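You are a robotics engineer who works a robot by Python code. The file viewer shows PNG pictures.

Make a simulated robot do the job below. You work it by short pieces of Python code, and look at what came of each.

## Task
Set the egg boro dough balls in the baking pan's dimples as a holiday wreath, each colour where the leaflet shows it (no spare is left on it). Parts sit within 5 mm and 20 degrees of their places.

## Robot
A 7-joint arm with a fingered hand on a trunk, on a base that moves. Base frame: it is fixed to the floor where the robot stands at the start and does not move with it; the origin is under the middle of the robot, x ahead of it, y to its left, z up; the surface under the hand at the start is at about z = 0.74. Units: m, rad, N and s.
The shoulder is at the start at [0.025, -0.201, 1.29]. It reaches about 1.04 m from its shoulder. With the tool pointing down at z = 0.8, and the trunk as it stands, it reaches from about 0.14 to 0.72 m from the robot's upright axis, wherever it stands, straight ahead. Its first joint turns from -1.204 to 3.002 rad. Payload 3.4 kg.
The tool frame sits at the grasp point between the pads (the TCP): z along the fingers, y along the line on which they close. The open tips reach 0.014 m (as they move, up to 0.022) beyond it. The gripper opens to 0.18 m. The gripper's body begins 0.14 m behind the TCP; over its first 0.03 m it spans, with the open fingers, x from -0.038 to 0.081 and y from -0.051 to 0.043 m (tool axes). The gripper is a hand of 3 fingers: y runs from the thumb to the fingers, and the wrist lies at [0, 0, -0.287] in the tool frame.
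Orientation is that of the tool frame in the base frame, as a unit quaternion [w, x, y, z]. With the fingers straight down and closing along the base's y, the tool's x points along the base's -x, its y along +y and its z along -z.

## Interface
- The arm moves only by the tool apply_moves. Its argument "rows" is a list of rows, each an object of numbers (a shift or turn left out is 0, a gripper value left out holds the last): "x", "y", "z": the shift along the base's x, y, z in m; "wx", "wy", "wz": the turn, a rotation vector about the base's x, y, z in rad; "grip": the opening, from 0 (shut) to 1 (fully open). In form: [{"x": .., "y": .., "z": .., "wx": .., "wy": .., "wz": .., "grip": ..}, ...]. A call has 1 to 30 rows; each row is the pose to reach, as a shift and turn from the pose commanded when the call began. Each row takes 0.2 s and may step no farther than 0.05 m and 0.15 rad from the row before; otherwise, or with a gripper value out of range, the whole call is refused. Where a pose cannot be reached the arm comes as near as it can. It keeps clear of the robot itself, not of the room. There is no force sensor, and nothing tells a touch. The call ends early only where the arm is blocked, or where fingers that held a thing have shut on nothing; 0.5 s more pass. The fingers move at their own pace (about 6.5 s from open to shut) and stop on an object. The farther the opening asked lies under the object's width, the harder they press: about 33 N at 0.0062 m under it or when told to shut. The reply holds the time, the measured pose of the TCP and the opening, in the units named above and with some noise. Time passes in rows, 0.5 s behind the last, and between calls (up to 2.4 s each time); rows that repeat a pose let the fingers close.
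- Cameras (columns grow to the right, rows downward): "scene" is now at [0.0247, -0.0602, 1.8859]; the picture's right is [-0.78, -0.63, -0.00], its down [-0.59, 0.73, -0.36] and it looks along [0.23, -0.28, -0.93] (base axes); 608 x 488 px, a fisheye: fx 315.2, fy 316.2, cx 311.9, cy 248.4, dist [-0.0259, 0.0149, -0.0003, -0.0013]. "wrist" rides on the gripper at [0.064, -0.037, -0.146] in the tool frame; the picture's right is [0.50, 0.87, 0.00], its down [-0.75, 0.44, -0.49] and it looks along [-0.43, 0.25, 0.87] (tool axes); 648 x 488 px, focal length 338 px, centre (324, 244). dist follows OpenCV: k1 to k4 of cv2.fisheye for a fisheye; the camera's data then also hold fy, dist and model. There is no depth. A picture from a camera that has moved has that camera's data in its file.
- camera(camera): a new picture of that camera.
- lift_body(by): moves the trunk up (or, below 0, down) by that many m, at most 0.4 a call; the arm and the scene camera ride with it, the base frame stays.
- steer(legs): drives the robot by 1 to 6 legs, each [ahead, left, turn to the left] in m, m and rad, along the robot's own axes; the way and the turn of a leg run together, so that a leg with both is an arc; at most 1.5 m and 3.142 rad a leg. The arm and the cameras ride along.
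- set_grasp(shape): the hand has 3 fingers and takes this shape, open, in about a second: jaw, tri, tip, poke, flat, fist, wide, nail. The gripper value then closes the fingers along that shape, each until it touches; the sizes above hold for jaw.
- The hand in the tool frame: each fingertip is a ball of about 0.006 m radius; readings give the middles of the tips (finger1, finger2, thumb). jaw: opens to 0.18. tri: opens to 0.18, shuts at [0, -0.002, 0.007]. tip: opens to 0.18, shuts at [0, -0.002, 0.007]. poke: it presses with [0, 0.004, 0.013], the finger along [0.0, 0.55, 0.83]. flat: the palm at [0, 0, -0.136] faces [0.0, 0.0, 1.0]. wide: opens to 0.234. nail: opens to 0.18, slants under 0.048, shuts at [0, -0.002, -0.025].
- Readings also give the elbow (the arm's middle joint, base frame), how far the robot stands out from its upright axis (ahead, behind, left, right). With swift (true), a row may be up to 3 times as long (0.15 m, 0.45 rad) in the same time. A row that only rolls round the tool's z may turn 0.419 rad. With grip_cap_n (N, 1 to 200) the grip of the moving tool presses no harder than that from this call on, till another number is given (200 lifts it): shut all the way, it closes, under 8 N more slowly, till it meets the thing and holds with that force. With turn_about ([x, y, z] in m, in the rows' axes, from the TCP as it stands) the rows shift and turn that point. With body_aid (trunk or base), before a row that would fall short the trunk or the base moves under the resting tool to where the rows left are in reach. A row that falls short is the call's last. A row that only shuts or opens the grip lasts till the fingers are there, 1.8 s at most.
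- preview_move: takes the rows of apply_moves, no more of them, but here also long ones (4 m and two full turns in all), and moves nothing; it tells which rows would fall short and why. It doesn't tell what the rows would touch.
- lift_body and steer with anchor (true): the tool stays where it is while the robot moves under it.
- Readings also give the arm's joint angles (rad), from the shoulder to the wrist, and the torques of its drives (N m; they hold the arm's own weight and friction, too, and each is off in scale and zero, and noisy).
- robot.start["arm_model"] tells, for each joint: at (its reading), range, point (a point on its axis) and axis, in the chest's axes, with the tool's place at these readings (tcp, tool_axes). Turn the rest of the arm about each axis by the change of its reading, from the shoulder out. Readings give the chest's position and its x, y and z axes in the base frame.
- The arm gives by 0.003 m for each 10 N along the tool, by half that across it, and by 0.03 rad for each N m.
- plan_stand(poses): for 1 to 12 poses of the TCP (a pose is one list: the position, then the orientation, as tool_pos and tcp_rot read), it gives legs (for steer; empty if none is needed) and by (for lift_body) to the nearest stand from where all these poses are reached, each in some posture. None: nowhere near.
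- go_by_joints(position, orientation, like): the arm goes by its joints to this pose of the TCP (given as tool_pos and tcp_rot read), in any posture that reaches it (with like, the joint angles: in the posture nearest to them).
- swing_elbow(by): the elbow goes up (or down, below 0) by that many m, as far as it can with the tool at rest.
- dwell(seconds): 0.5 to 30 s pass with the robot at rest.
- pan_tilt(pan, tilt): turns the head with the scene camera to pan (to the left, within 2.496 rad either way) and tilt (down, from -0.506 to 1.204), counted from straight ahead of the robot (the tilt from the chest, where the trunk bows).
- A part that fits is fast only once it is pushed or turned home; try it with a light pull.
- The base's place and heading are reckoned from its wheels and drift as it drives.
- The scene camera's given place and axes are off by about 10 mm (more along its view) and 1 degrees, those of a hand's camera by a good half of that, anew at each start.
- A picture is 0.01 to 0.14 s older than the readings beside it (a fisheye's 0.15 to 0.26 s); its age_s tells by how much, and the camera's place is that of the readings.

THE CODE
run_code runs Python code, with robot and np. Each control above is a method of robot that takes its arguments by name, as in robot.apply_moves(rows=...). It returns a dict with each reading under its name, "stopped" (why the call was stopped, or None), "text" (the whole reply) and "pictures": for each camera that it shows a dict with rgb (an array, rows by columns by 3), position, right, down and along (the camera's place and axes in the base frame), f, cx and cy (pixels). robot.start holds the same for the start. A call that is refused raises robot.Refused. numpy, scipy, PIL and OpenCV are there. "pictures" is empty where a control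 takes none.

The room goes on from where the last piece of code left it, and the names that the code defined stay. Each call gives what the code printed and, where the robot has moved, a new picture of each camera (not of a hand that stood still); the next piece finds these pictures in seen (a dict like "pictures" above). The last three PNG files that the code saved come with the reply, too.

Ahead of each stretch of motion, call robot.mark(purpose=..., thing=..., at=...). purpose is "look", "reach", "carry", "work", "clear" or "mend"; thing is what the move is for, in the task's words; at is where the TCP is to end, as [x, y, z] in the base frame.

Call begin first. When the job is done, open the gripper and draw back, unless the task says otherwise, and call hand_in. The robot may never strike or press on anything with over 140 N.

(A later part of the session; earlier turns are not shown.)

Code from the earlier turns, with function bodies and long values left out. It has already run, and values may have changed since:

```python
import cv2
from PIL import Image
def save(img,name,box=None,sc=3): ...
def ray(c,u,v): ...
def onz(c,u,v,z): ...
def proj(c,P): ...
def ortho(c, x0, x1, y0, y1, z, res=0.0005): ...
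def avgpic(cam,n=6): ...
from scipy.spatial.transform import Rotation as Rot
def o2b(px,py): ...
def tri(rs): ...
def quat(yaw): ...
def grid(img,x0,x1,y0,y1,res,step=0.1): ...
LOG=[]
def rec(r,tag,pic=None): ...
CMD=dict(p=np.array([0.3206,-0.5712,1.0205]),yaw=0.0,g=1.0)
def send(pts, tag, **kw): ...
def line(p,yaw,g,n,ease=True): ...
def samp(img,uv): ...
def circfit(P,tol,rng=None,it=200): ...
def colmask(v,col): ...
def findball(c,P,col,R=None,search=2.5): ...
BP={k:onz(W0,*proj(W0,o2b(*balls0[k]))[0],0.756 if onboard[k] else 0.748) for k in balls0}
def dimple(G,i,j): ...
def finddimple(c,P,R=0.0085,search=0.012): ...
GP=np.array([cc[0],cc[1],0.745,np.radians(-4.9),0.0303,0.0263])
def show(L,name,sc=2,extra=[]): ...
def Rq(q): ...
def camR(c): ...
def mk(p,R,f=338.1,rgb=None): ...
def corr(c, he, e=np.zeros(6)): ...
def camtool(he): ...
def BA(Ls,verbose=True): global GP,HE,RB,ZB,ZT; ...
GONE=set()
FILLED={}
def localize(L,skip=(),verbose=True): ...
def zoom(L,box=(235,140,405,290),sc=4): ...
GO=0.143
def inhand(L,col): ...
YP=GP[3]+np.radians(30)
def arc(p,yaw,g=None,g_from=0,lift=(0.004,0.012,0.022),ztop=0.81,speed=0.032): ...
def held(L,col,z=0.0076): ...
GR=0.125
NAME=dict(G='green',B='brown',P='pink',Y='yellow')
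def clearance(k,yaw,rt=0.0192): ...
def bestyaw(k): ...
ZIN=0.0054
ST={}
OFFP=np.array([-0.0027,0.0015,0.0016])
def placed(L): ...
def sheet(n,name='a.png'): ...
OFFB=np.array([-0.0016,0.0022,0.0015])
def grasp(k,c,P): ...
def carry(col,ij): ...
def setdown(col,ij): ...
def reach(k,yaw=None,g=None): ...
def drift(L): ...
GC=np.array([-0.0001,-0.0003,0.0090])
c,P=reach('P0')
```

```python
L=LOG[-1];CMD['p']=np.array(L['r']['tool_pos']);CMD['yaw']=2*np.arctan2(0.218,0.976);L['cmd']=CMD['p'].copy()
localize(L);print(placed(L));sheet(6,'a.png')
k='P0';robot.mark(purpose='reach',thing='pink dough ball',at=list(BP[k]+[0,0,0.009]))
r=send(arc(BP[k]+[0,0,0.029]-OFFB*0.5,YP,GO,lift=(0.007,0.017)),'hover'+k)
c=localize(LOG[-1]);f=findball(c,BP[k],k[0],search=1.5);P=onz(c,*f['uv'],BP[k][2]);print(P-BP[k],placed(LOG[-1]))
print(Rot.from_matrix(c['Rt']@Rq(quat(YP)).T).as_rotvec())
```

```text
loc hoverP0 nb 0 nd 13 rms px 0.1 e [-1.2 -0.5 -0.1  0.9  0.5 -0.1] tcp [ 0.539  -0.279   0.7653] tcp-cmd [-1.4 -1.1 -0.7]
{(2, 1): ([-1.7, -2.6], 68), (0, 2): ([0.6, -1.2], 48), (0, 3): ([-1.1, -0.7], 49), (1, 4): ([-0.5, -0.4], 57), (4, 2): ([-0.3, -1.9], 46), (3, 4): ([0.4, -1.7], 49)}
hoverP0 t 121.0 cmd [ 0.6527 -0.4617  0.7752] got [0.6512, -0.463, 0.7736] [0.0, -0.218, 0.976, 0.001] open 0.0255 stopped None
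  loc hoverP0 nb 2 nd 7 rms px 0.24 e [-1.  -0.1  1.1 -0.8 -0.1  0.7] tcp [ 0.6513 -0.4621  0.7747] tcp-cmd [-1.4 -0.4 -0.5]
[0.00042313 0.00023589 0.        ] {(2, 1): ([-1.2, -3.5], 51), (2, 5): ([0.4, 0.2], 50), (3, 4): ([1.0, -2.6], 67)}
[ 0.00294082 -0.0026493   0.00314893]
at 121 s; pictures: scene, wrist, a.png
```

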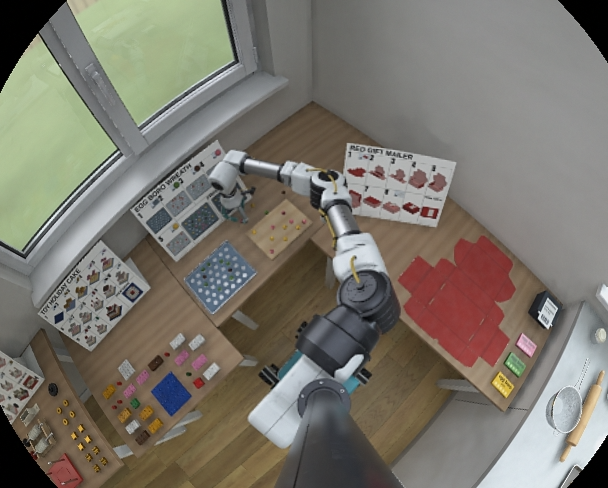

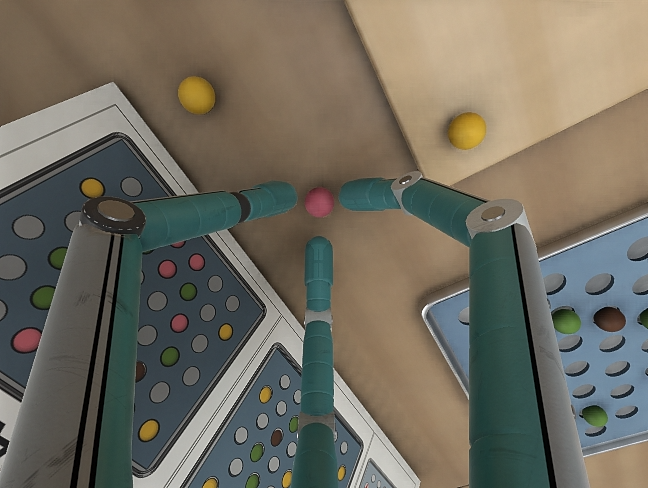

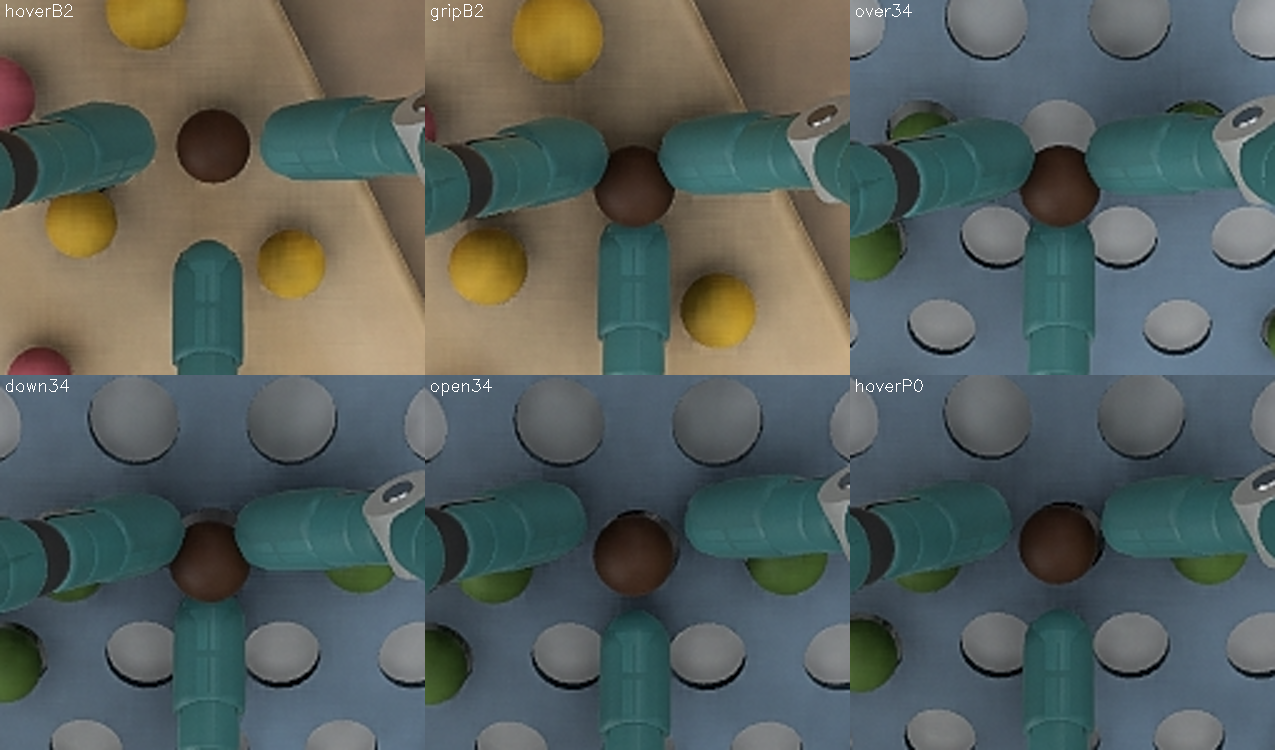

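```python
OFFB=np.array([-0.0008,-0.0002,-0.0004]);OFFP=np.array([-0.002,-0.0006,-0.0003])
GC=np.array([-0.0001,-0.0003,0.0093])
grasp('P0',c,P);carry('P',(0,4))
c,P=reach('P4');sheet(6,'a.png')
grasp('P4',c,P);carry('P',(3,1))
c,P=reach('P1');sheet(6,'b.png');print(drift(LOG[-1]));show(LOG[-2],'c.png')
```

```text
gripP0 t 123.2 cmd [ 0.6534 -0.4598  0.7565] got [0.6533, -0.4606, 0.7554] [0.001, -0.218, 0.976, 0.0] open 0.014 stopped None
  held [-0.00228593  0.0007618   0.00957488]
over04 t 126.1 cmd [ 0.6223 -0.2688  0.7808] got [0.6214, -0.269, 0.7801] [0.001, -0.218, 0.976, 0.0] open 0.0133 stopped None
  loc over04 nb 0 nd 17 rms px 0.08 e [-0.6  0.5 -0.5  0.6 -0.3 -0.7] tcp [ 0.6206 -0.2698  0.7802] tcp-cmd [-1.7 -1.  -0.6]
  held [-0.00111307 -0.00015065  0.00957488]
down04 t 127.2 cmd [ 0.621  -0.2688  0.7607] got [0.6207, -0.2692, 0.7598] [0.001, -0.218, 0.976, 0.001] open 0.0128 stopped None
  ball-dimple [-0.1  0.2  5.5]
open04 t 128.2 cmd [ 0.621  -0.2688  0.7607] got [0.6224, -0.269, 0.76] [0.001, -0.218, 0.976, 0.0] open 0.0241 stopped None
  placed {(0, 2): ([1.0, -1.3], 51), (0, 3): ([0.9, -0.5], 46), (1, 4): ([0.0, -0.5], 31), (2, 5): ([0.2, 1.3], 57), (4, 2): ([0.5, -1.9], 47), (4, 4): ([0.9, -1.4], 49), (1, 1): ([-0.1, -2.6], 54), (3, 4): ([1.2, -1.6], 62), (0, 4): ([-0.7, -1.2], 43)}
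  yaw 25.0 clearance 17.8
hoverP4 t 131.3 cmd [ 0.4612 -0.4401  0.787 ] got [0.4605, -0.4397, 0.7863] [0.001, -0.218, 0.976, 0.001] open 0.0237 stopped None
  loc hoverP4 nb 6 nd 20 rms px 0.09 e [ 0.1  0.3  1.4  1.3 -0.2 -0.7] tcp [ 0.4603 -0.4406  0.7861] tcp-cmd [-0.9 -0.5 -0.9]
  ball seen off by [0. 0. 0.] 69
gripP4 t 133.4 cmd [ 0.4612 -0.4396  0.7686] got [0.4618, -0.44, 0.7693] [0.001, -0.218, 0.976, 0.0] open 0.011 stopped None
  held [-0.00069536  0.00133683  0.00994914]
over31 t 136.9 cmd [ 0.5487 -0.1849  0.7812] got [0.5483, -0.1852, 0.7812] [0.001, -0.218, 0.976, 0.0] open 0.012 stopped None
  loc over31 nb 0 nd 15 rms px 0.07 e [-0.3 -0.5  0.6 -0.2  0.7 -0.8] tcp [ 0.5465 -0.1866  0.7806] tcp-cmd [-2.2 -1.7 -0.5]
  held [-0.00074618  0.00123766  0.00994914]
down31 t 138.1 cmd [ 0.5487 -0.1852  0.761 ] got [0.5477, -0.1856, 0.761] [0.001, -0.218, 0.976, 0.0] open 0.012 stopped None
  ball-dimple [0.2 0.5 5.2]
open31 t 139.5 cmd [ 0.5487 -0.1852  0.761 ] got [0.5475, -0.1858, 0.761] [0.001, -0.218, 0.976, 0.0] open 0.0224 stopped None
  placed {(2, 1): ([-1.7, -2.1], 55), (0, 2): ([0.6, -0.7], 44), (1, 4): ([-0.5, 0.1], 51), (2, 5): ([-0.4, 1.9], 62), (4, 2): ([-0.5, -1.3], 41), (4, 4): ([-0.2, -0.7], 45), (1, 1): ([-0.5, -1.9], 55), (3, 4): ([0.4, -1.2], 52), (0, 4): ([-0.7, -0.2], 51), (3, 1): ([-0.1, -0.7], 50)}
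  yaw 25.0 clearance 21.4
hoverP1 t 143.4 cmd [ 0.5296 -0.5174  0.787 ] got [0.5292, -0.5188, 0.7861] [0.001, -0.218, 0.976, 0.001] open 0.0246 stopped None
  loc hoverP1 nb 6 nd 9 rms px 0.06 e [-0.3  1.  -0.4  0.1  0.3 -0.7] tcp [ 0.5291 -0.5184  0.7869] tcp-cmd [-0.5 -1.  -0.2]
  ball seen off by [-0.  0.  0.] 64
{'P1': [-0.0, 0.0], 'P2': [-0.0, 0.0], 'P3': [0.0, -0.0], 'Y2': [-0.0, 0.0], 'Y3': [0.1, -0.1], 'Y4': [0.0, 0.1]}
at 143 s; pictures: scene, wrist, a.png, b.png, c.png
```

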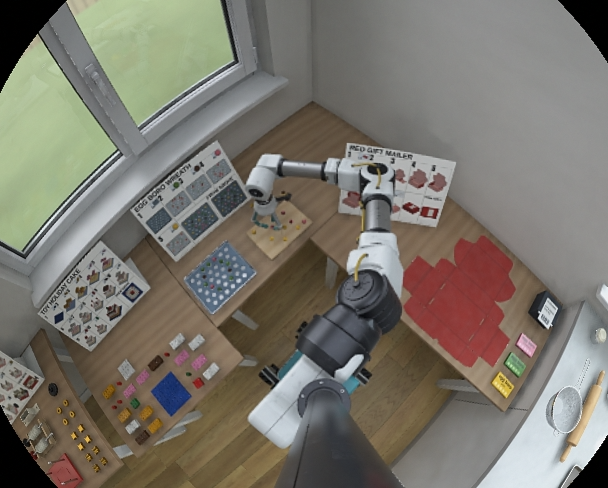

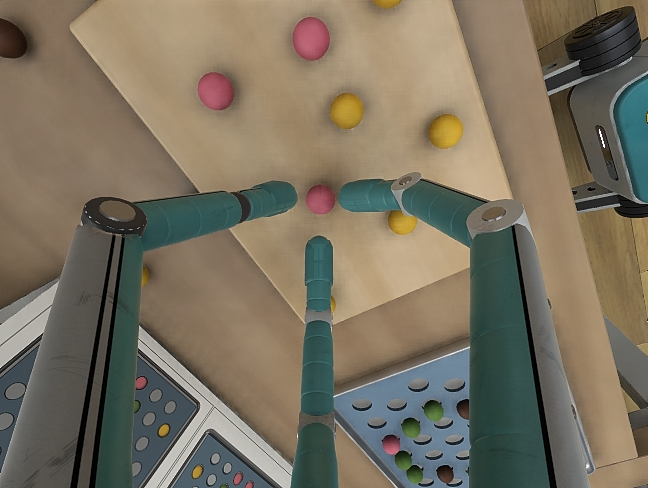

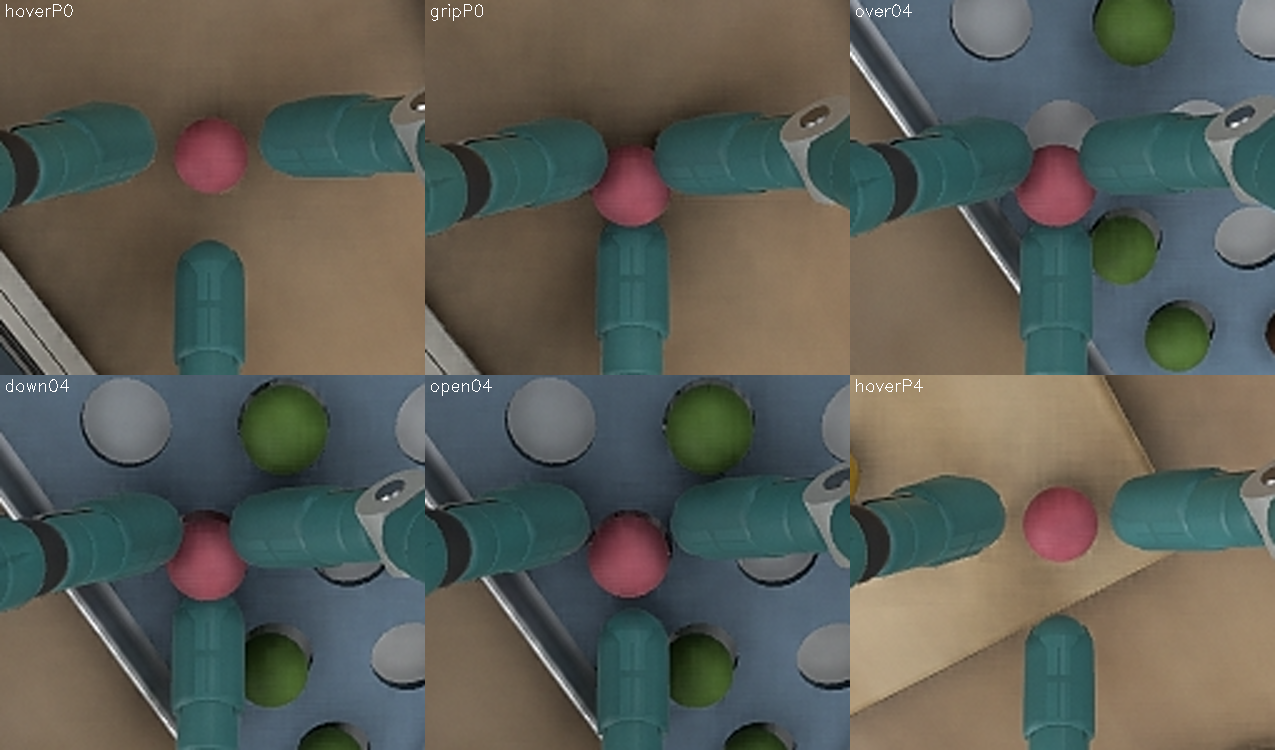

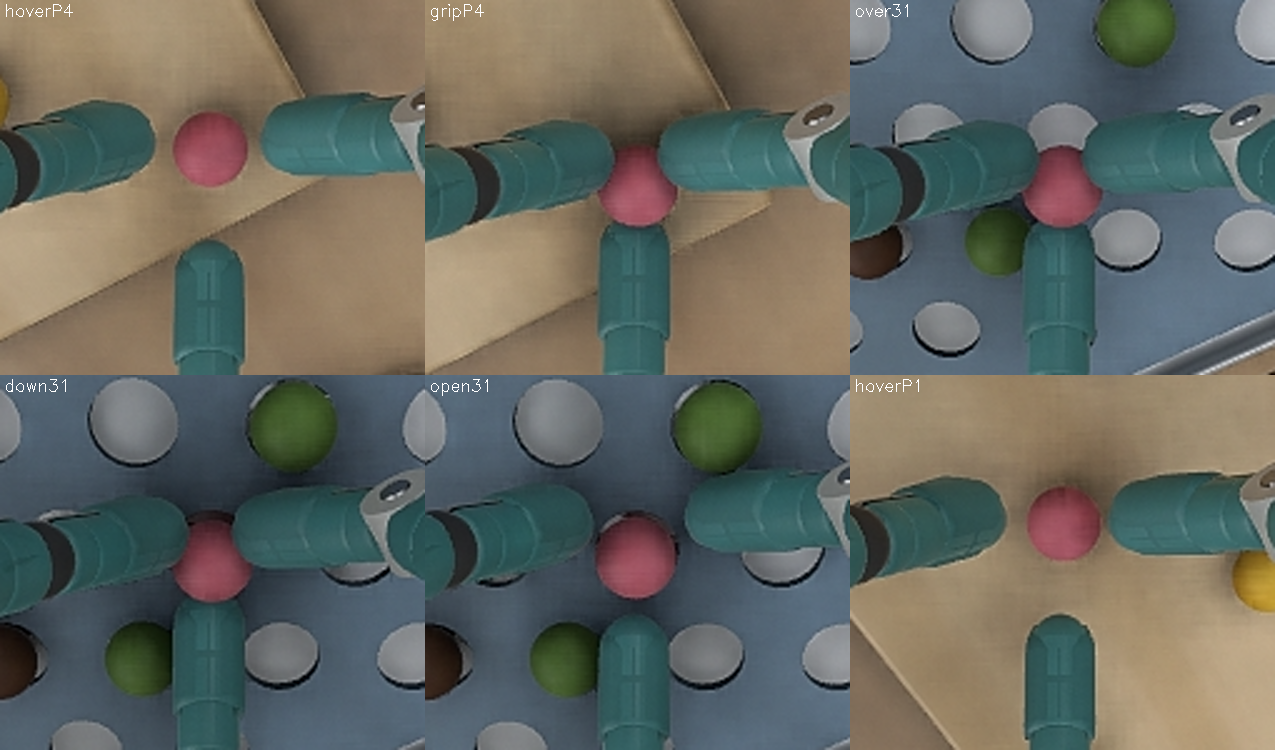

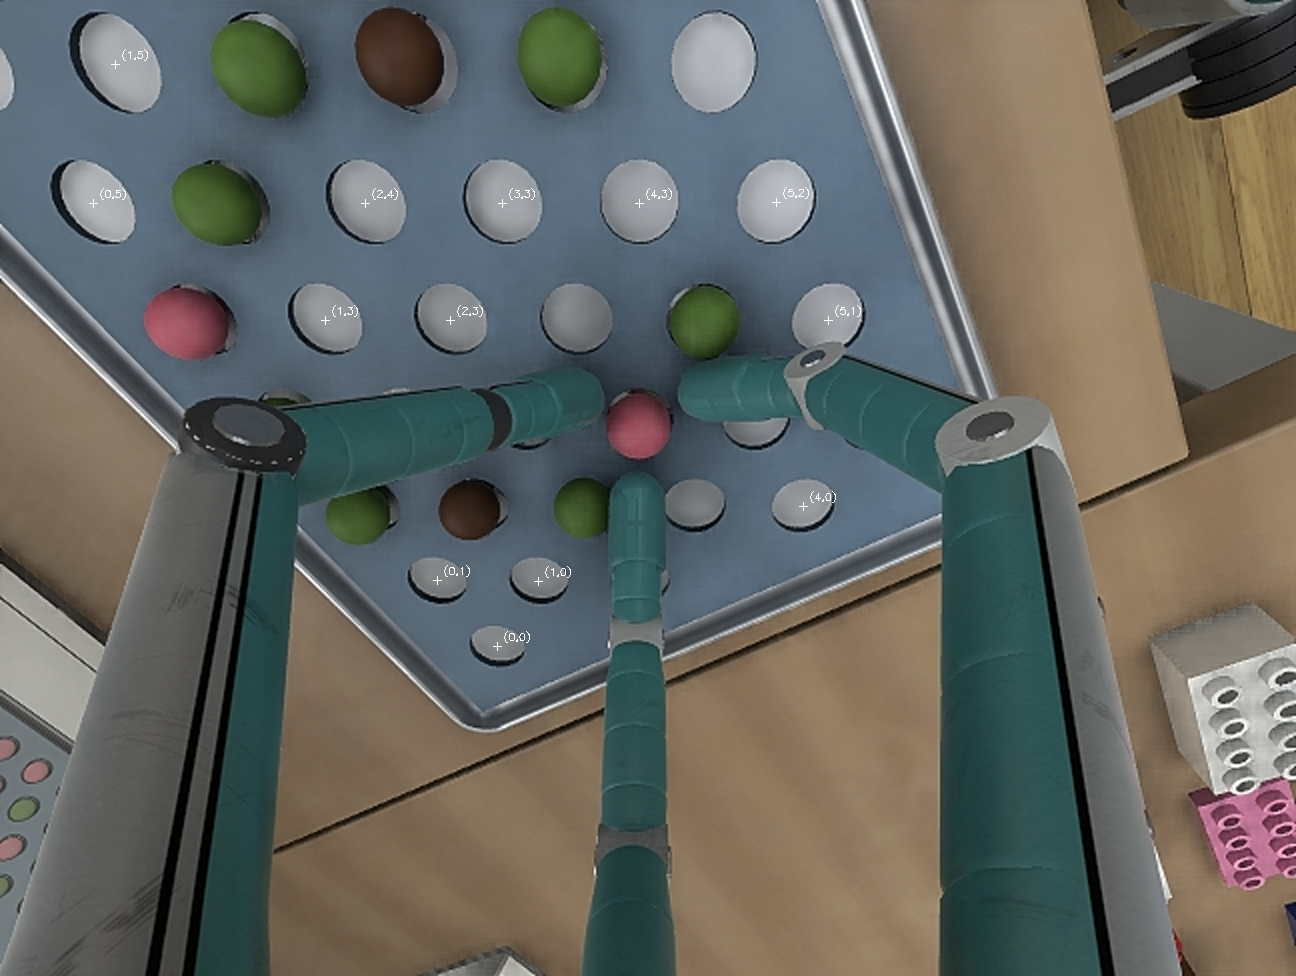

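```python
def panortho(c,h,res=0.0003,a=(-0.135,0.135),b=(-0.095,0.12)):
    th=GP[3];u=np.array([np.sin(th),-np.cos(th),0]);v=np.array([-np.cos(th),-np.sin(th),0])
    A,B=np.meshgrid(np.arange(*a,res),np.arange(*b,res))
    Pn=GP[:3]+[0,0,h]+A.reshape(-1,1)*u+B.reshape(-1,1)*v
    uv=proj(c,Pn).astype(np.float32)
    return cv2.remap(np.ascontiguousarray(c['rgb']),uv[:,0].reshape(A.shape),uv[:,1].reshape(A.shape),cv2.INTER_CUBIC)
byt={L['tag']:L for L in LOG}
th=GP[3];U=np.array([np.sin(th),-np.cos(th),0]);V=np.array([-np.cos(th),-np.sin(th),0])
def strips(tags,a,b,vert,name):
    ims=[]
    for t in tags:
        cc=byt[t]['cc'];q=cc['position']-GP[:3];print(t,(q@U).round(4),(q@V).round(4),q[2].round(4))
        im=panortho(cc,0,0.0001,a,b)
        if not vert: im=np.ascontiguousarray(im.transpose(1,0,2))
        for i in range(0,im.shape[0],50): cv2.line(im,(0,i),(25,i),(255,255,0),1);cv2.putText(im,str(i//10),(28,i+5),0,0.4,(255,255,0))
        cv2.putText(im,t,(80,15),0,0.5,(255,255,255));ims.append(im)
    Image.fromarray(np.hstack(ims)).save(name)
v5=3*GP[5];u6=3*GP[4]
strips(['over21','open42','over03','open04','hoverG0','hoverG5'],(-0.03,-0.01),(v5,v5+0.055),True,'a.png')
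strips(['open34','over25','hoverG5','hoverG7','over44','over02'],(u6,u6+0.055),(-0.045,-0.025),False,'b.png')
```

```text
over21 -0.0004 0.0401 0.1847
open42 0.0319 0.0928 0.1649
over03 0.0608 -0.0142 0.1843
open04 0.0921 -0.0137 0.1642
hoverG0 0.2263 -0.0625 0.1792
hoverG5 0.2535 0.09 0.1911
open34 0.1084 0.0656 0.1643
over25 0.1222 0.0392 0.1842
hoverG5 0.2535 0.09 0.1911
hoverG7 0.3147 0.1235 0.1917
over44 0.0922 0.0923 0.1847
over02 0.0302 -0.0138 0.184
at 143 s; pictures: a.png, b.png
```

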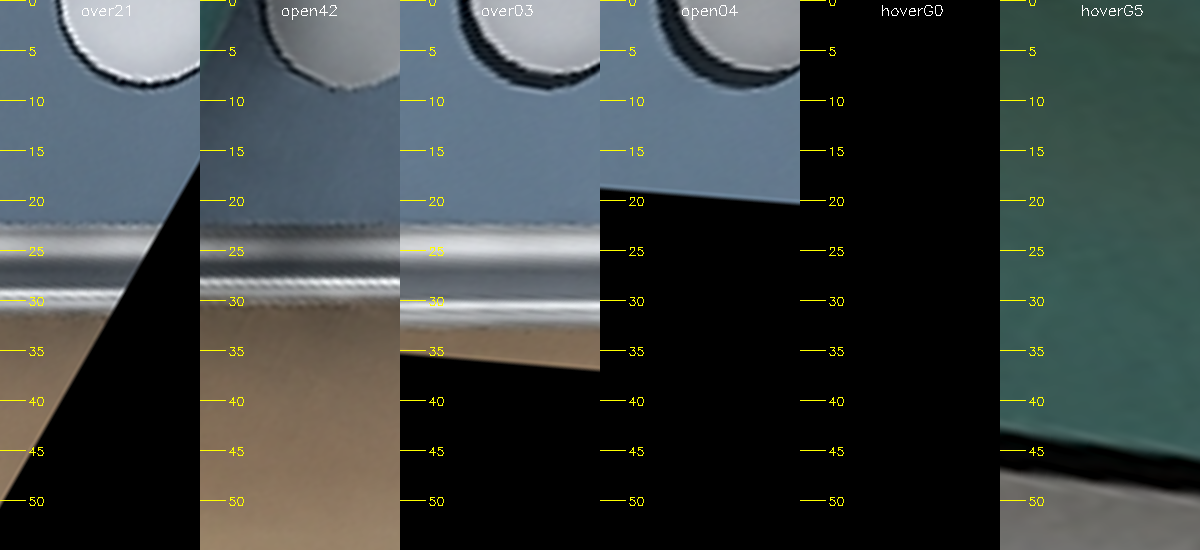

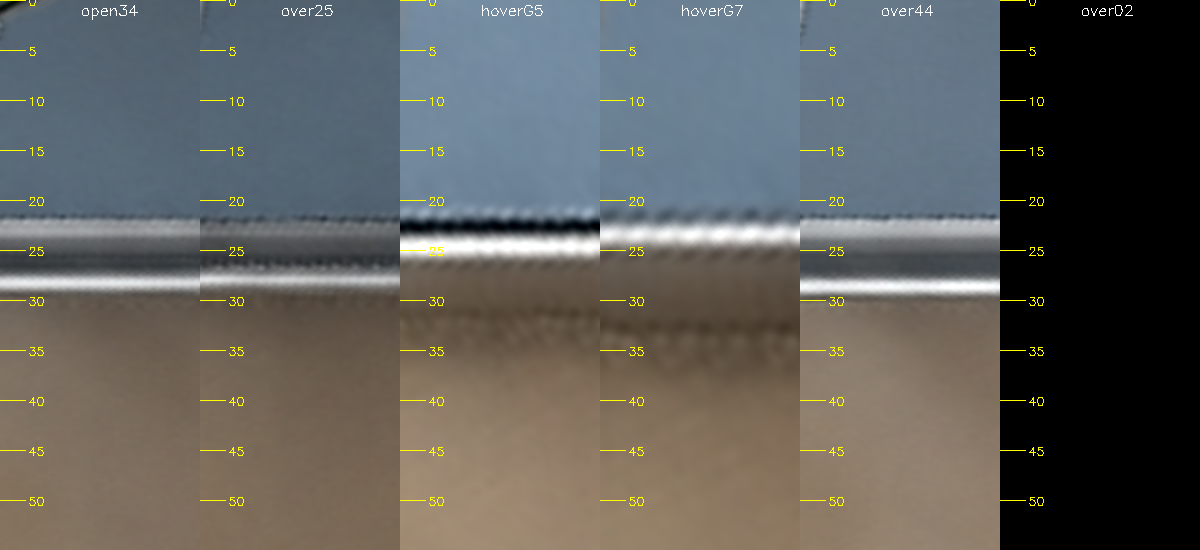

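```python
OFFB=np.array([-0.0007,-0.0006,-0.0004]);OFFP=np.array([-0.0016,-0.0008,-0.0004])
GC=np.array([-0.0003,-0.0001,0.0090])
grasp('P1',c,P);carry('P',(4,3))
c,P=reach('P3');sheet(6,'a.png')
grasp('P3',c,P);carry('P',(5,2))
c,P=reach('P2');sheet(6,'b.png');print(drift(LOG[-1]))
grasp('P2',c,P);carry('P',(5,3))
c,P=reach('Y1');sheet(6,'c.png');print(drift(LOG[-1]))
```

```text
gripP1 t 145.8 cmd [ 0.5289 -0.5166  0.7676] got [0.528, -0.5176, 0.7666] [0.001, -0.218, 0.976, 0.0] open 0.0148 stopped None
  held [-0.0009269   0.00073242  0.00832772]
over43 t 149.4 cmd [ 0.5175 -0.2285  0.7806] got [0.5153, -0.2285, 0.7796] [0.001, -0.218, 0.976, 0.0] open 0.0133 stopped None
  loc over43 nb 0 nd 17 rms px 0.05 e [-0.  -1.1  0.3 -0.3 -1.2  0. ] tcp [ 0.5156 -0.2297  0.7799] tcp-cmd [-1.8 -1.2 -0.7]
  held [-0.00079945  0.00049741  0.00832772]
down43 t 150.6 cmd [ 0.5172 -0.2289  0.7605] got [0.5159, -0.2289, 0.7609] [0.001, -0.218, 0.976, 0.0] open 0.0132 stopped None
  ball-dimple [ 0.2 -0.4  6.7]
open43 t 152.0 cmd [ 0.5172 -0.2289  0.7605] got [0.5158, -0.2293, 0.7604] [0.001, -0.218, 0.976, 0.0] open 0.0241 stopped None
  placed {(2, 1): ([-1.7, -2.5], 45), (0, 2): ([0.4, -1.0], 44), (0, 3): ([0.2, -0.1], 47), (2, 5): ([-0.5, 1.6], 54), (4, 2): ([-1.1, -1.5], 53), (4, 4): ([-1.0, -0.8], 58), (1, 1): ([-0.8, -2.2], 61), (3, 4): ([0.2, -1.4], 62), (4, 3): ([-0.1, -1.4], 51)}
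  yaw 5.0 clearance 5.2
hoverP3 t 156.2 cmd [ 0.4884 -0.5825  0.787 ] got [0.4879, -0.5834, 0.7882] [0.002, -0.042, 0.999, 0.003] open 0.0243 stopped None
  loc hoverP3 nb 9 nd 3 rms px 0.12 e [ 0.1  0.6 -0.   1.2 -0.1 -1.5] tcp [ 0.4873 -0.5828  0.7869] tcp-cmd [-1.  -0.3 -0.1]
  ball seen off by [0. 0. 0.] 69
gripP3 t 158.4 cmd [ 0.4884 -0.5828  0.7676] got [0.489, -0.5832, 0.7672] [0.002, -0.042, 0.999, 0.003] open 0.0122 stopped None
  held [-0.00087165  0.00127316  0.00802731]
over52 t 162.4 cmd [ 0.492  -0.2108  0.7806] got [0.4926, -0.2101, 0.7808] [0.003, -0.215, 0.977, 0.003] open 0.0121 stopped None
  loc over52 nb 0 nd 16 rms px 0.04 e [-1.   0.1  1.   0.7 -0.3  0.7] tcp [ 0.4907 -0.2118  0.7807] tcp-cmd [-1.3 -1.   0.1]
  held [-0.00036973  0.00150255  0.00802731]
down52 t 163.6 cmd [ 0.492  -0.2121  0.7598] got [0.4917, -0.2135, 0.7595] [0.003, -0.214, 0.977, 0.004] open 0.0121 stopped None
  ball-dimple [-0.4 -0.2  7.1]
open52 t 165.0 cmd [ 0.492  -0.2121  0.7598] got [0.4919, -0.214, 0.7596] [0.001, -0.214, 0.977, -0.001] open 0.0229 stopped None
  placed {(2, 1): ([-1.9, -2.3], 64), (0, 2): ([-0.5, -1.6], 33), (2, 5): ([-0.7, 1.7], 52), (4, 2): ([-1.5, -1.2], 39), (4, 4): ([-0.6, -0.9], 51), (1, 1): ([-0.8, -2.0], 60), (3, 4): ([0.1, -1.3], 54), (3, 1): ([-0.5, -0.8], 40), (5, 2): ([-0.7, -0.3], 53)}
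  yaw 25.0 clearance 33.1
hoverP2 t 169.2 cmd [ 0.5387 -0.5914  0.787 ] got [0.5376, -0.5932, 0.7869] [0.001, -0.214, 0.977, 0.0] open 0.0258 stopped None
  loc hoverP2 nb 7 nd 3 rms px 0.13 e [ 0.9  0.7  1.1 -0.3 -1.1 -0.6] tcp [ 0.5381 -0.5917  0.7874] tcp-cmd [-0.6 -0.4  0.4]
  ball seen off by [-0.   0.1  0. ] 65
{'G2': [-0.2, 0.0], 'B1': [0.1, -0.0], 'P2': [-0.0, 0.1], 'P5': [-0.0, -0.1], 'Y0': [-0.3, -0.1], 'Y1': [0.2, 0.1], 'Y5': [0.1, -0.0]}
gripP2 t 171.4 cmd [ 0.5382 -0.5915  0.7671] got [0.5377, -0.5915, 0.7662] [0.0, -0.214, 0.977, -0.001] open 0.0127 stopped None
  held [-0.00022852  0.00049365  0.00821366]
over53 t 175.6 cmd [ 0.4893 -0.2415  0.7806] got [0.4879, -0.2418, 0.7799] [0.0, -0.215, 0.977, 0.002] open 0.0141 stopped None
  loc over53 nb 0 nd 18 rms px 0.05 e [-1.6 -0.9  0.8  0.7  0.5  0.9] tcp [ 0.4872 -0.2425  0.7802] tcp-cmd [-2.1 -1.  -0.5]
  held [-0.00034056  0.00017295  0.00821366]
down53 t 176.9 cmd [ 0.4896 -0.2417  0.7603] got [0.4887, -0.2424, 0.7601] [0.0, -0.214, 0.977, 0.001] open 0.0146 stopped None
  ball-dimple [ 0.9 -0.1  6.9]
open53 t 177.8 cmd [ 0.4896 -0.2417  0.7603] got [0.4888, -0.2423, 0.7602] [-0.001, -0.214, 0.977, 0.002] open 0.0201 stopped None
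  placed {(2, 1): ([-1.9, -2.4], 66), (0, 2): ([0.2, -1.1], 50), (0, 3): ([-0.7, -1.2], 33), (1, 1): ([-0.9, -2.2], 65), (3, 1): ([-0.3, -1.0], 32), (4, 3): ([-0.4, -2.0], 42), (5, 2): ([-1.2, -1.1], 35), (5, 3): ([0.3, -1.5], 40)}
  yaw 25.0 clearance 41.2
hoverY1 t 181.0 cmd [ 0.5716 -0.4536  0.787 ] got [0.5716, -0.4548, 0.7862] [0.0, -0.215, 0.977, 0.001] open 0.0252 stopped None
  loc hoverY1 nb 4 nd 8 rms px 0.16 e [-0.8  0.3  0.8 -1.  -0.3  0.4] tcp [ 0.5704 -0.454   0.7861] tcp-cmd [-1.2 -0.5 -0.9]
  ball seen off by [0.2 0.1 0. ] 67
{'G2': [-0.0, 0.1], 'Y0': [-0.2, -0.2], 'Y1': [0.2, 0.1], 'Y2': [-0.0, -0.0]}
at 181 s; pictures: scene, wrist, a.png, b.png, c.png
```

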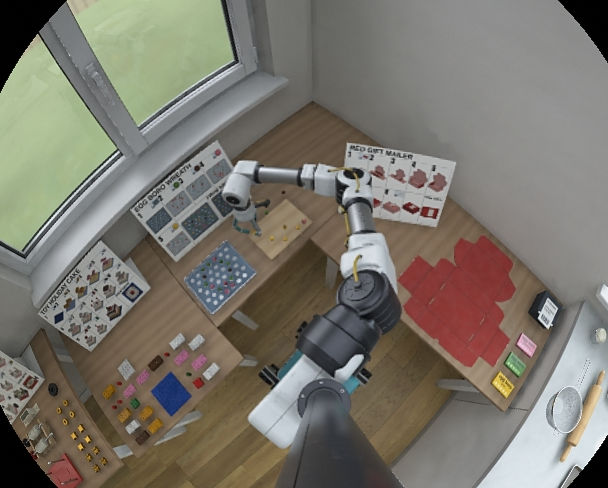

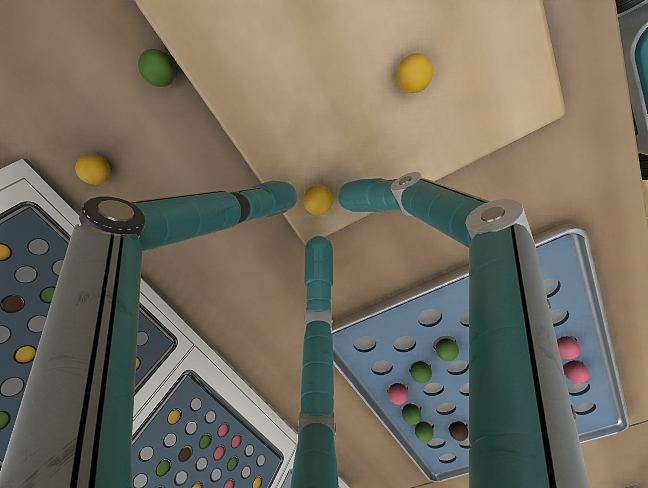

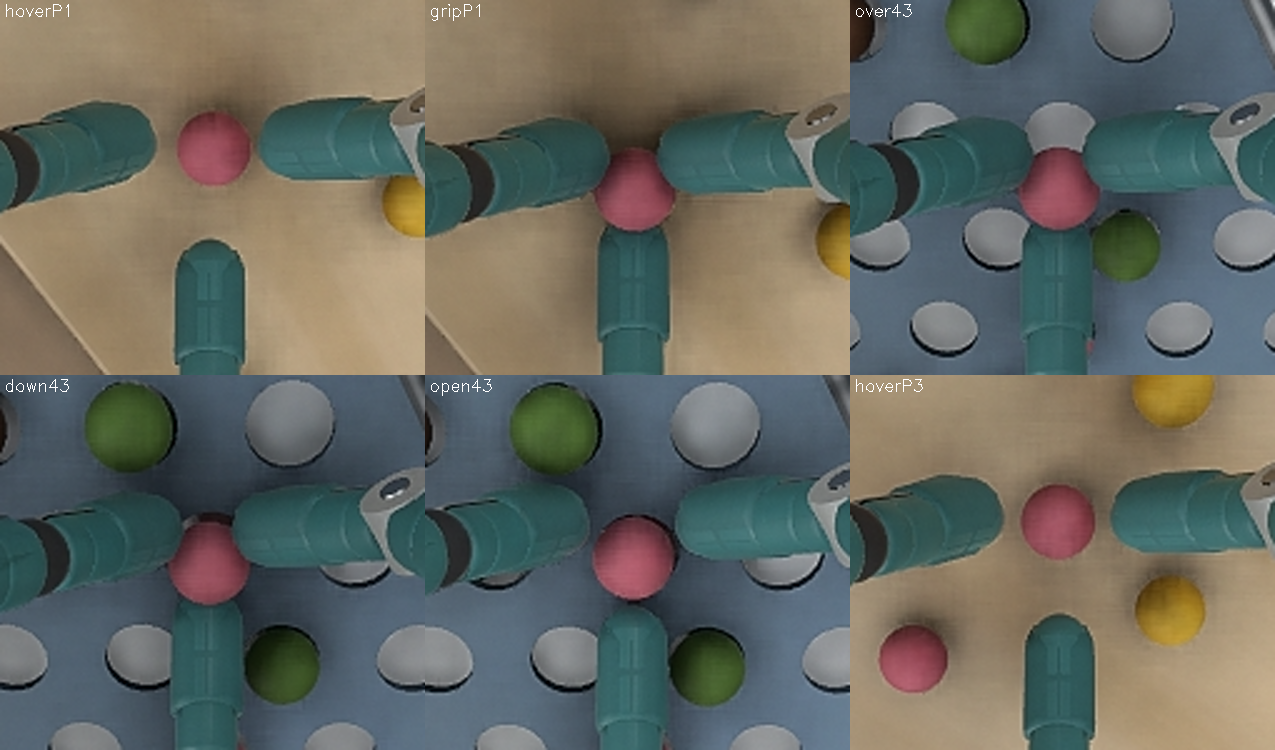

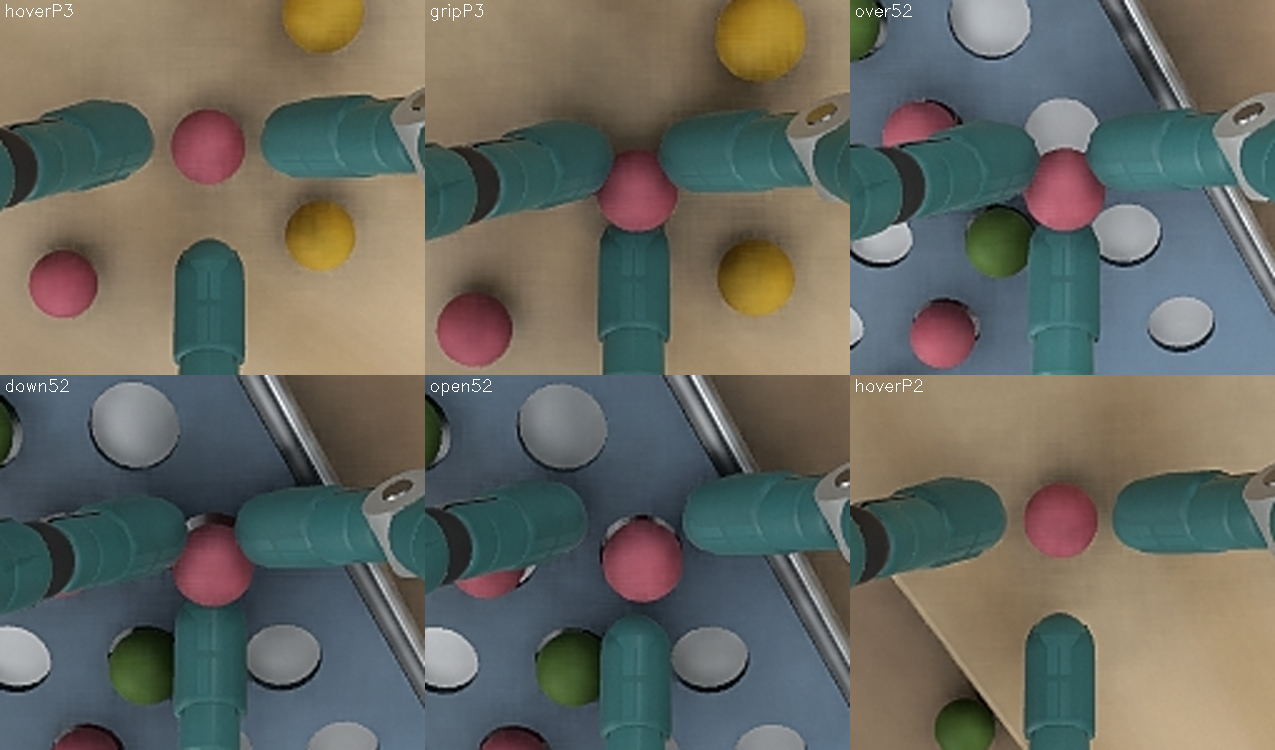

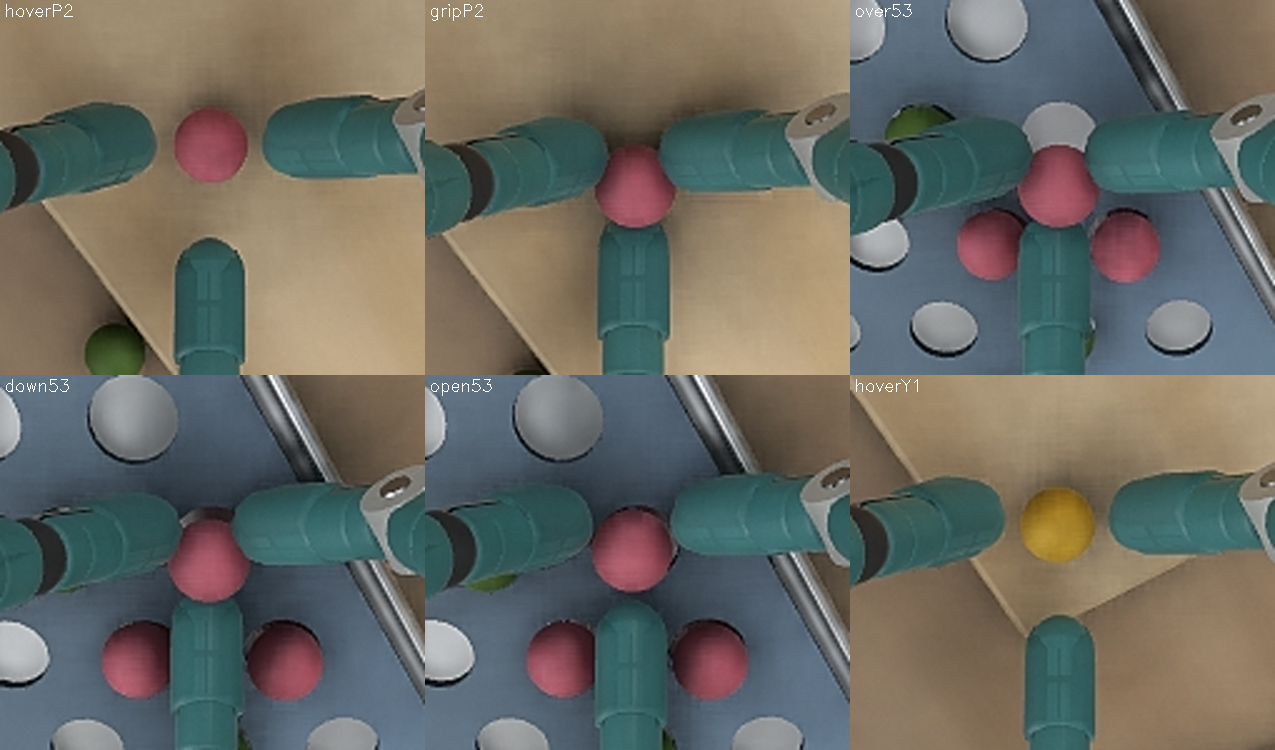

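```python
GC=np.array([-0.0003,-0.0001,0.0093])
d=dimple(GP,0,0)+[0,0,0.014]-OFFP-CMD['p']
t=robot.preview_move(rows=[dict(x=d[0],y=d[1],z=d[2]+0.03),dict(x=d[0],y=d[1],z=d[2])])['text'];print(t)
assert t.startswith('every row')
grasp('Y1',c,P);carry('Y',(0,0))
c,P=reach('Y2');sheet(6,'a.png')
grasp('Y2',c,P);carry('Y',(4,0))
c,P=reach('Y4');sheet(6,'b.png')
grasp('Y4',c,P);carry('Y',(2,3))
c,P=reach('Y3');sheet(6,'c.png');print(drift(LOG[-1]))
```

```text
every row is in reach
fingertips at the last pose, as now bent (base frame): [[0.614, -0.144, 0.752], [0.644, -0.13, 0.752], [0.64, -0.163, 0.752]]
gripY1 t 183.4 cmd [ 0.5721 -0.4537  0.7687] got [0.5711, -0.4542, 0.7676] [0.0, -0.215, 0.977, 0.001] open 0.0121 stopped None
  held [-0.00084579  0.00007027  0.01012674]
over00 t 187.1 cmd [ 0.6327 -0.1456  0.7815] got [0.6322, -0.1459, 0.7808] [-0.001, -0.215, 0.977, 0.0] open 0.0128 stopped None
  loc over00 nb 0 nd 9 rms px 0.12 e [-1.3 -0.9  0.  -0.2  0.3 -0.7] tcp [ 0.6297 -0.1469  0.7812] tcp-cmd [-3.  -1.3 -0.3]
  held [-0.00088212 -0.00028314  0.01012674]
down00 t 188.4 cmd [ 0.6332 -0.1452  0.7609] got [0.6337, -0.1457, 0.7609] [0.0, -0.215, 0.977, 0.001] open 0.0134 stopped None
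  ball-dimple [1.  0.1 5.5]
open00 t 189.4 cmd [ 0.6332 -0.1452  0.7609] got [0.6335, -0.1455, 0.7606] [0.0, -0.215, 0.977, 0.001] open 0.0205 stopped None
  placed {(2, 1): ([-1.1, -1.9], 55), (0, 2): ([1.1, -0.3], 69), (0, 3): ([1.0, 0.5], 58), (1, 1): ([-0.1, -1.5], 64), (3, 1): ([0.4, -0.4], 40), (0, 0): ([-0.1, -0.5], 53)}
  yaw 25.0 clearance 24.4
hoverY2 t 193.6 cmd [ 0.4979 -0.479   0.787 ] got [0.498, -0.4796, 0.787] [0.0, -0.215, 0.977, 0.001] open 0.0253 stopped None
  loc hoverY2 nb 3 nd 12 rms px 0.09 e [-1.3  0.4  0.8  0.7  0.7 -0.8] tcp [ 0.4971 -0.479   0.7862] tcp-cmd [-0.7  0.  -0.8]
  ball seen off by [-0.  -0.1  0. ] 60
gripY2 t 195.9 cmd [ 0.4976 -0.4797  0.7686] got [0.4972, -0.4809, 0.7673] [0.0, -0.215, 0.977, 0.001] open 0.013 stopped None
  held [-0.00169579  0.0004755   0.00903807]
over40 t 199.9 cmd [ 0.5255 -0.1362  0.7806] got [0.526, -0.1354, 0.781] [0.002, -0.215, 0.977, 0.002] open 0.0131 stopped None
  loc over40 nb 0 nd 10 rms px 0.08 e [-1.9 -1.3 -0.1 -0.   0.  -0.1] tcp [ 0.5244 -0.1368  0.7801] tcp-cmd [-1.2 -0.6 -0.5]
  held [-0.00170525  0.00024146  0.00903807]
down40 t 201.1 cmd [ 0.5237 -0.1374  0.7603] got [0.5237, -0.1372, 0.7596] [0.002, -0.215, 0.977, 0.002] open 0.0129 stopped None
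  ball-dimple [-0.4 -0.5  5.8]
open40 t 202.4 cmd [ 0.5237 -0.1374  0.7603] got [0.5239, -0.1375, 0.7594] [0.002, -0.215, 0.977, 0.001] open 0.0246 stopped None
  placed {(0, 3): ([0.3, 0.4], 33), (4, 2): ([-1.1, -0.1], 52), (3, 1): ([-0.3, -0.4], 52), (4, 3): ([-0.1, -1.3], 51), (5, 2): ([-0.5, 0.2], 53), (0, 0): ([-0.8, -0.6], 51), (4, 0): ([-0.7, -1.3], 57)}
  yaw 25.0 clearance 15.8
hoverY4 t 206.5 cmd [ 0.4559 -0.5111  0.787 ] got [0.4551, -0.5112, 0.7864] [0.002, -0.215, 0.977, 0.002] open 0.0246 stopped None
  loc hoverY4 nb 3 nd 11 rms px 0.09 e [-0.1  0.2  0.2  1.5 -0.1 -0.8] tcp [ 0.4551 -0.5119  0.7866] tcp-cmd [-0.8 -0.9 -0.5]
  ball seen off by [-0.1  0.1  0. ] 65
gripY4 t 208.6 cmd [ 0.4556 -0.5108  0.7682] got [0.4556, -0.5117, 0.768] [0.002, -0.215, 0.977, 0.001] open 0.0123 stopped None
  held [0.00014027 0.00001305 0.00924118]
over23 t 212.3 cmd [ 0.571  -0.2332  0.7806] got [0.5711, -0.234, 0.7798] [0.001, -0.215, 0.977, 0.001] open 0.0135 stopped None
  loc over23 nb 0 nd 9 rms px 0.08 e [-1.7 -0.9  0.2  0.1  0.2  0.1] tcp [ 0.5691 -0.2339  0.7799] tcp-cmd [-1.9 -0.7 -0.7]
  held [ 0.00002953 -0.00002739  0.00924118]
down23 t 213.7 cmd [ 0.5713 -0.2333  0.7606] got [0.5717, -0.2339, 0.7607] [0.003, -0.216, 0.976, 0.002] open 0.0124 stopped None
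  ball-dimple [-0.1 -0.6  6. ]
open23 t 214.9 cmd [ 0.5713 -0.2333  0.7606] got [0.5716, -0.2342, 0.7607] [0.003, -0.216, 0.976, 0.002] open 0.0222 stopped None
  placed {(2, 1): ([-1.4, -2.4], 66), (0, 2): ([0.7, -1.0], 50), (0, 3): ([0.6, -0.1], 58), (1, 4): ([-0.3, -0.2], 51), (2, 5): ([-0.2, 1.6], 58), (4, 4): ([0.4, -1.0], 58), (3, 4): ([0.6, -1.4], 58), (3, 1): ([-0.0, -1.0], 52), (4, 3): ([0.1, -2.0], 49), (5, 2): ([-0.2, -0.5], 65), (5, 3): ([1.1, -1.5], 60), (2, 3): ([-0.3, -1.6], 61)}
  yaw 25.0 clearance 24.5
hoverY3 t 218.8 cmd [ 0.4917 -0.5477  0.787 ] got [0.4917, -0.548, 0.7867] [0.003, -0.216, 0.976, 0.003] open 0.0256 stopped None
  loc hoverY3 nb 5 nd 8 rms px 0.09 e [ 1.6 -0.3  0.2  0.5 -0.6 -0.2] tcp [ 0.4909 -0.5477  0.786 ] tcp-cmd [-0.8 -0.  -1.1]
  ball seen off by [ 0.1 -0.   0. ] 71
{'G2': [-0.1, 0.1], 'B1': [0.0, -0.0], 'P5': [-0.1, -0.0], 'Y3': [0.1, -0.0], 'Y5': [0.1, 0.1]}
at 219 s; pictures: scene, wrist, a.png, b.png, c.png
```

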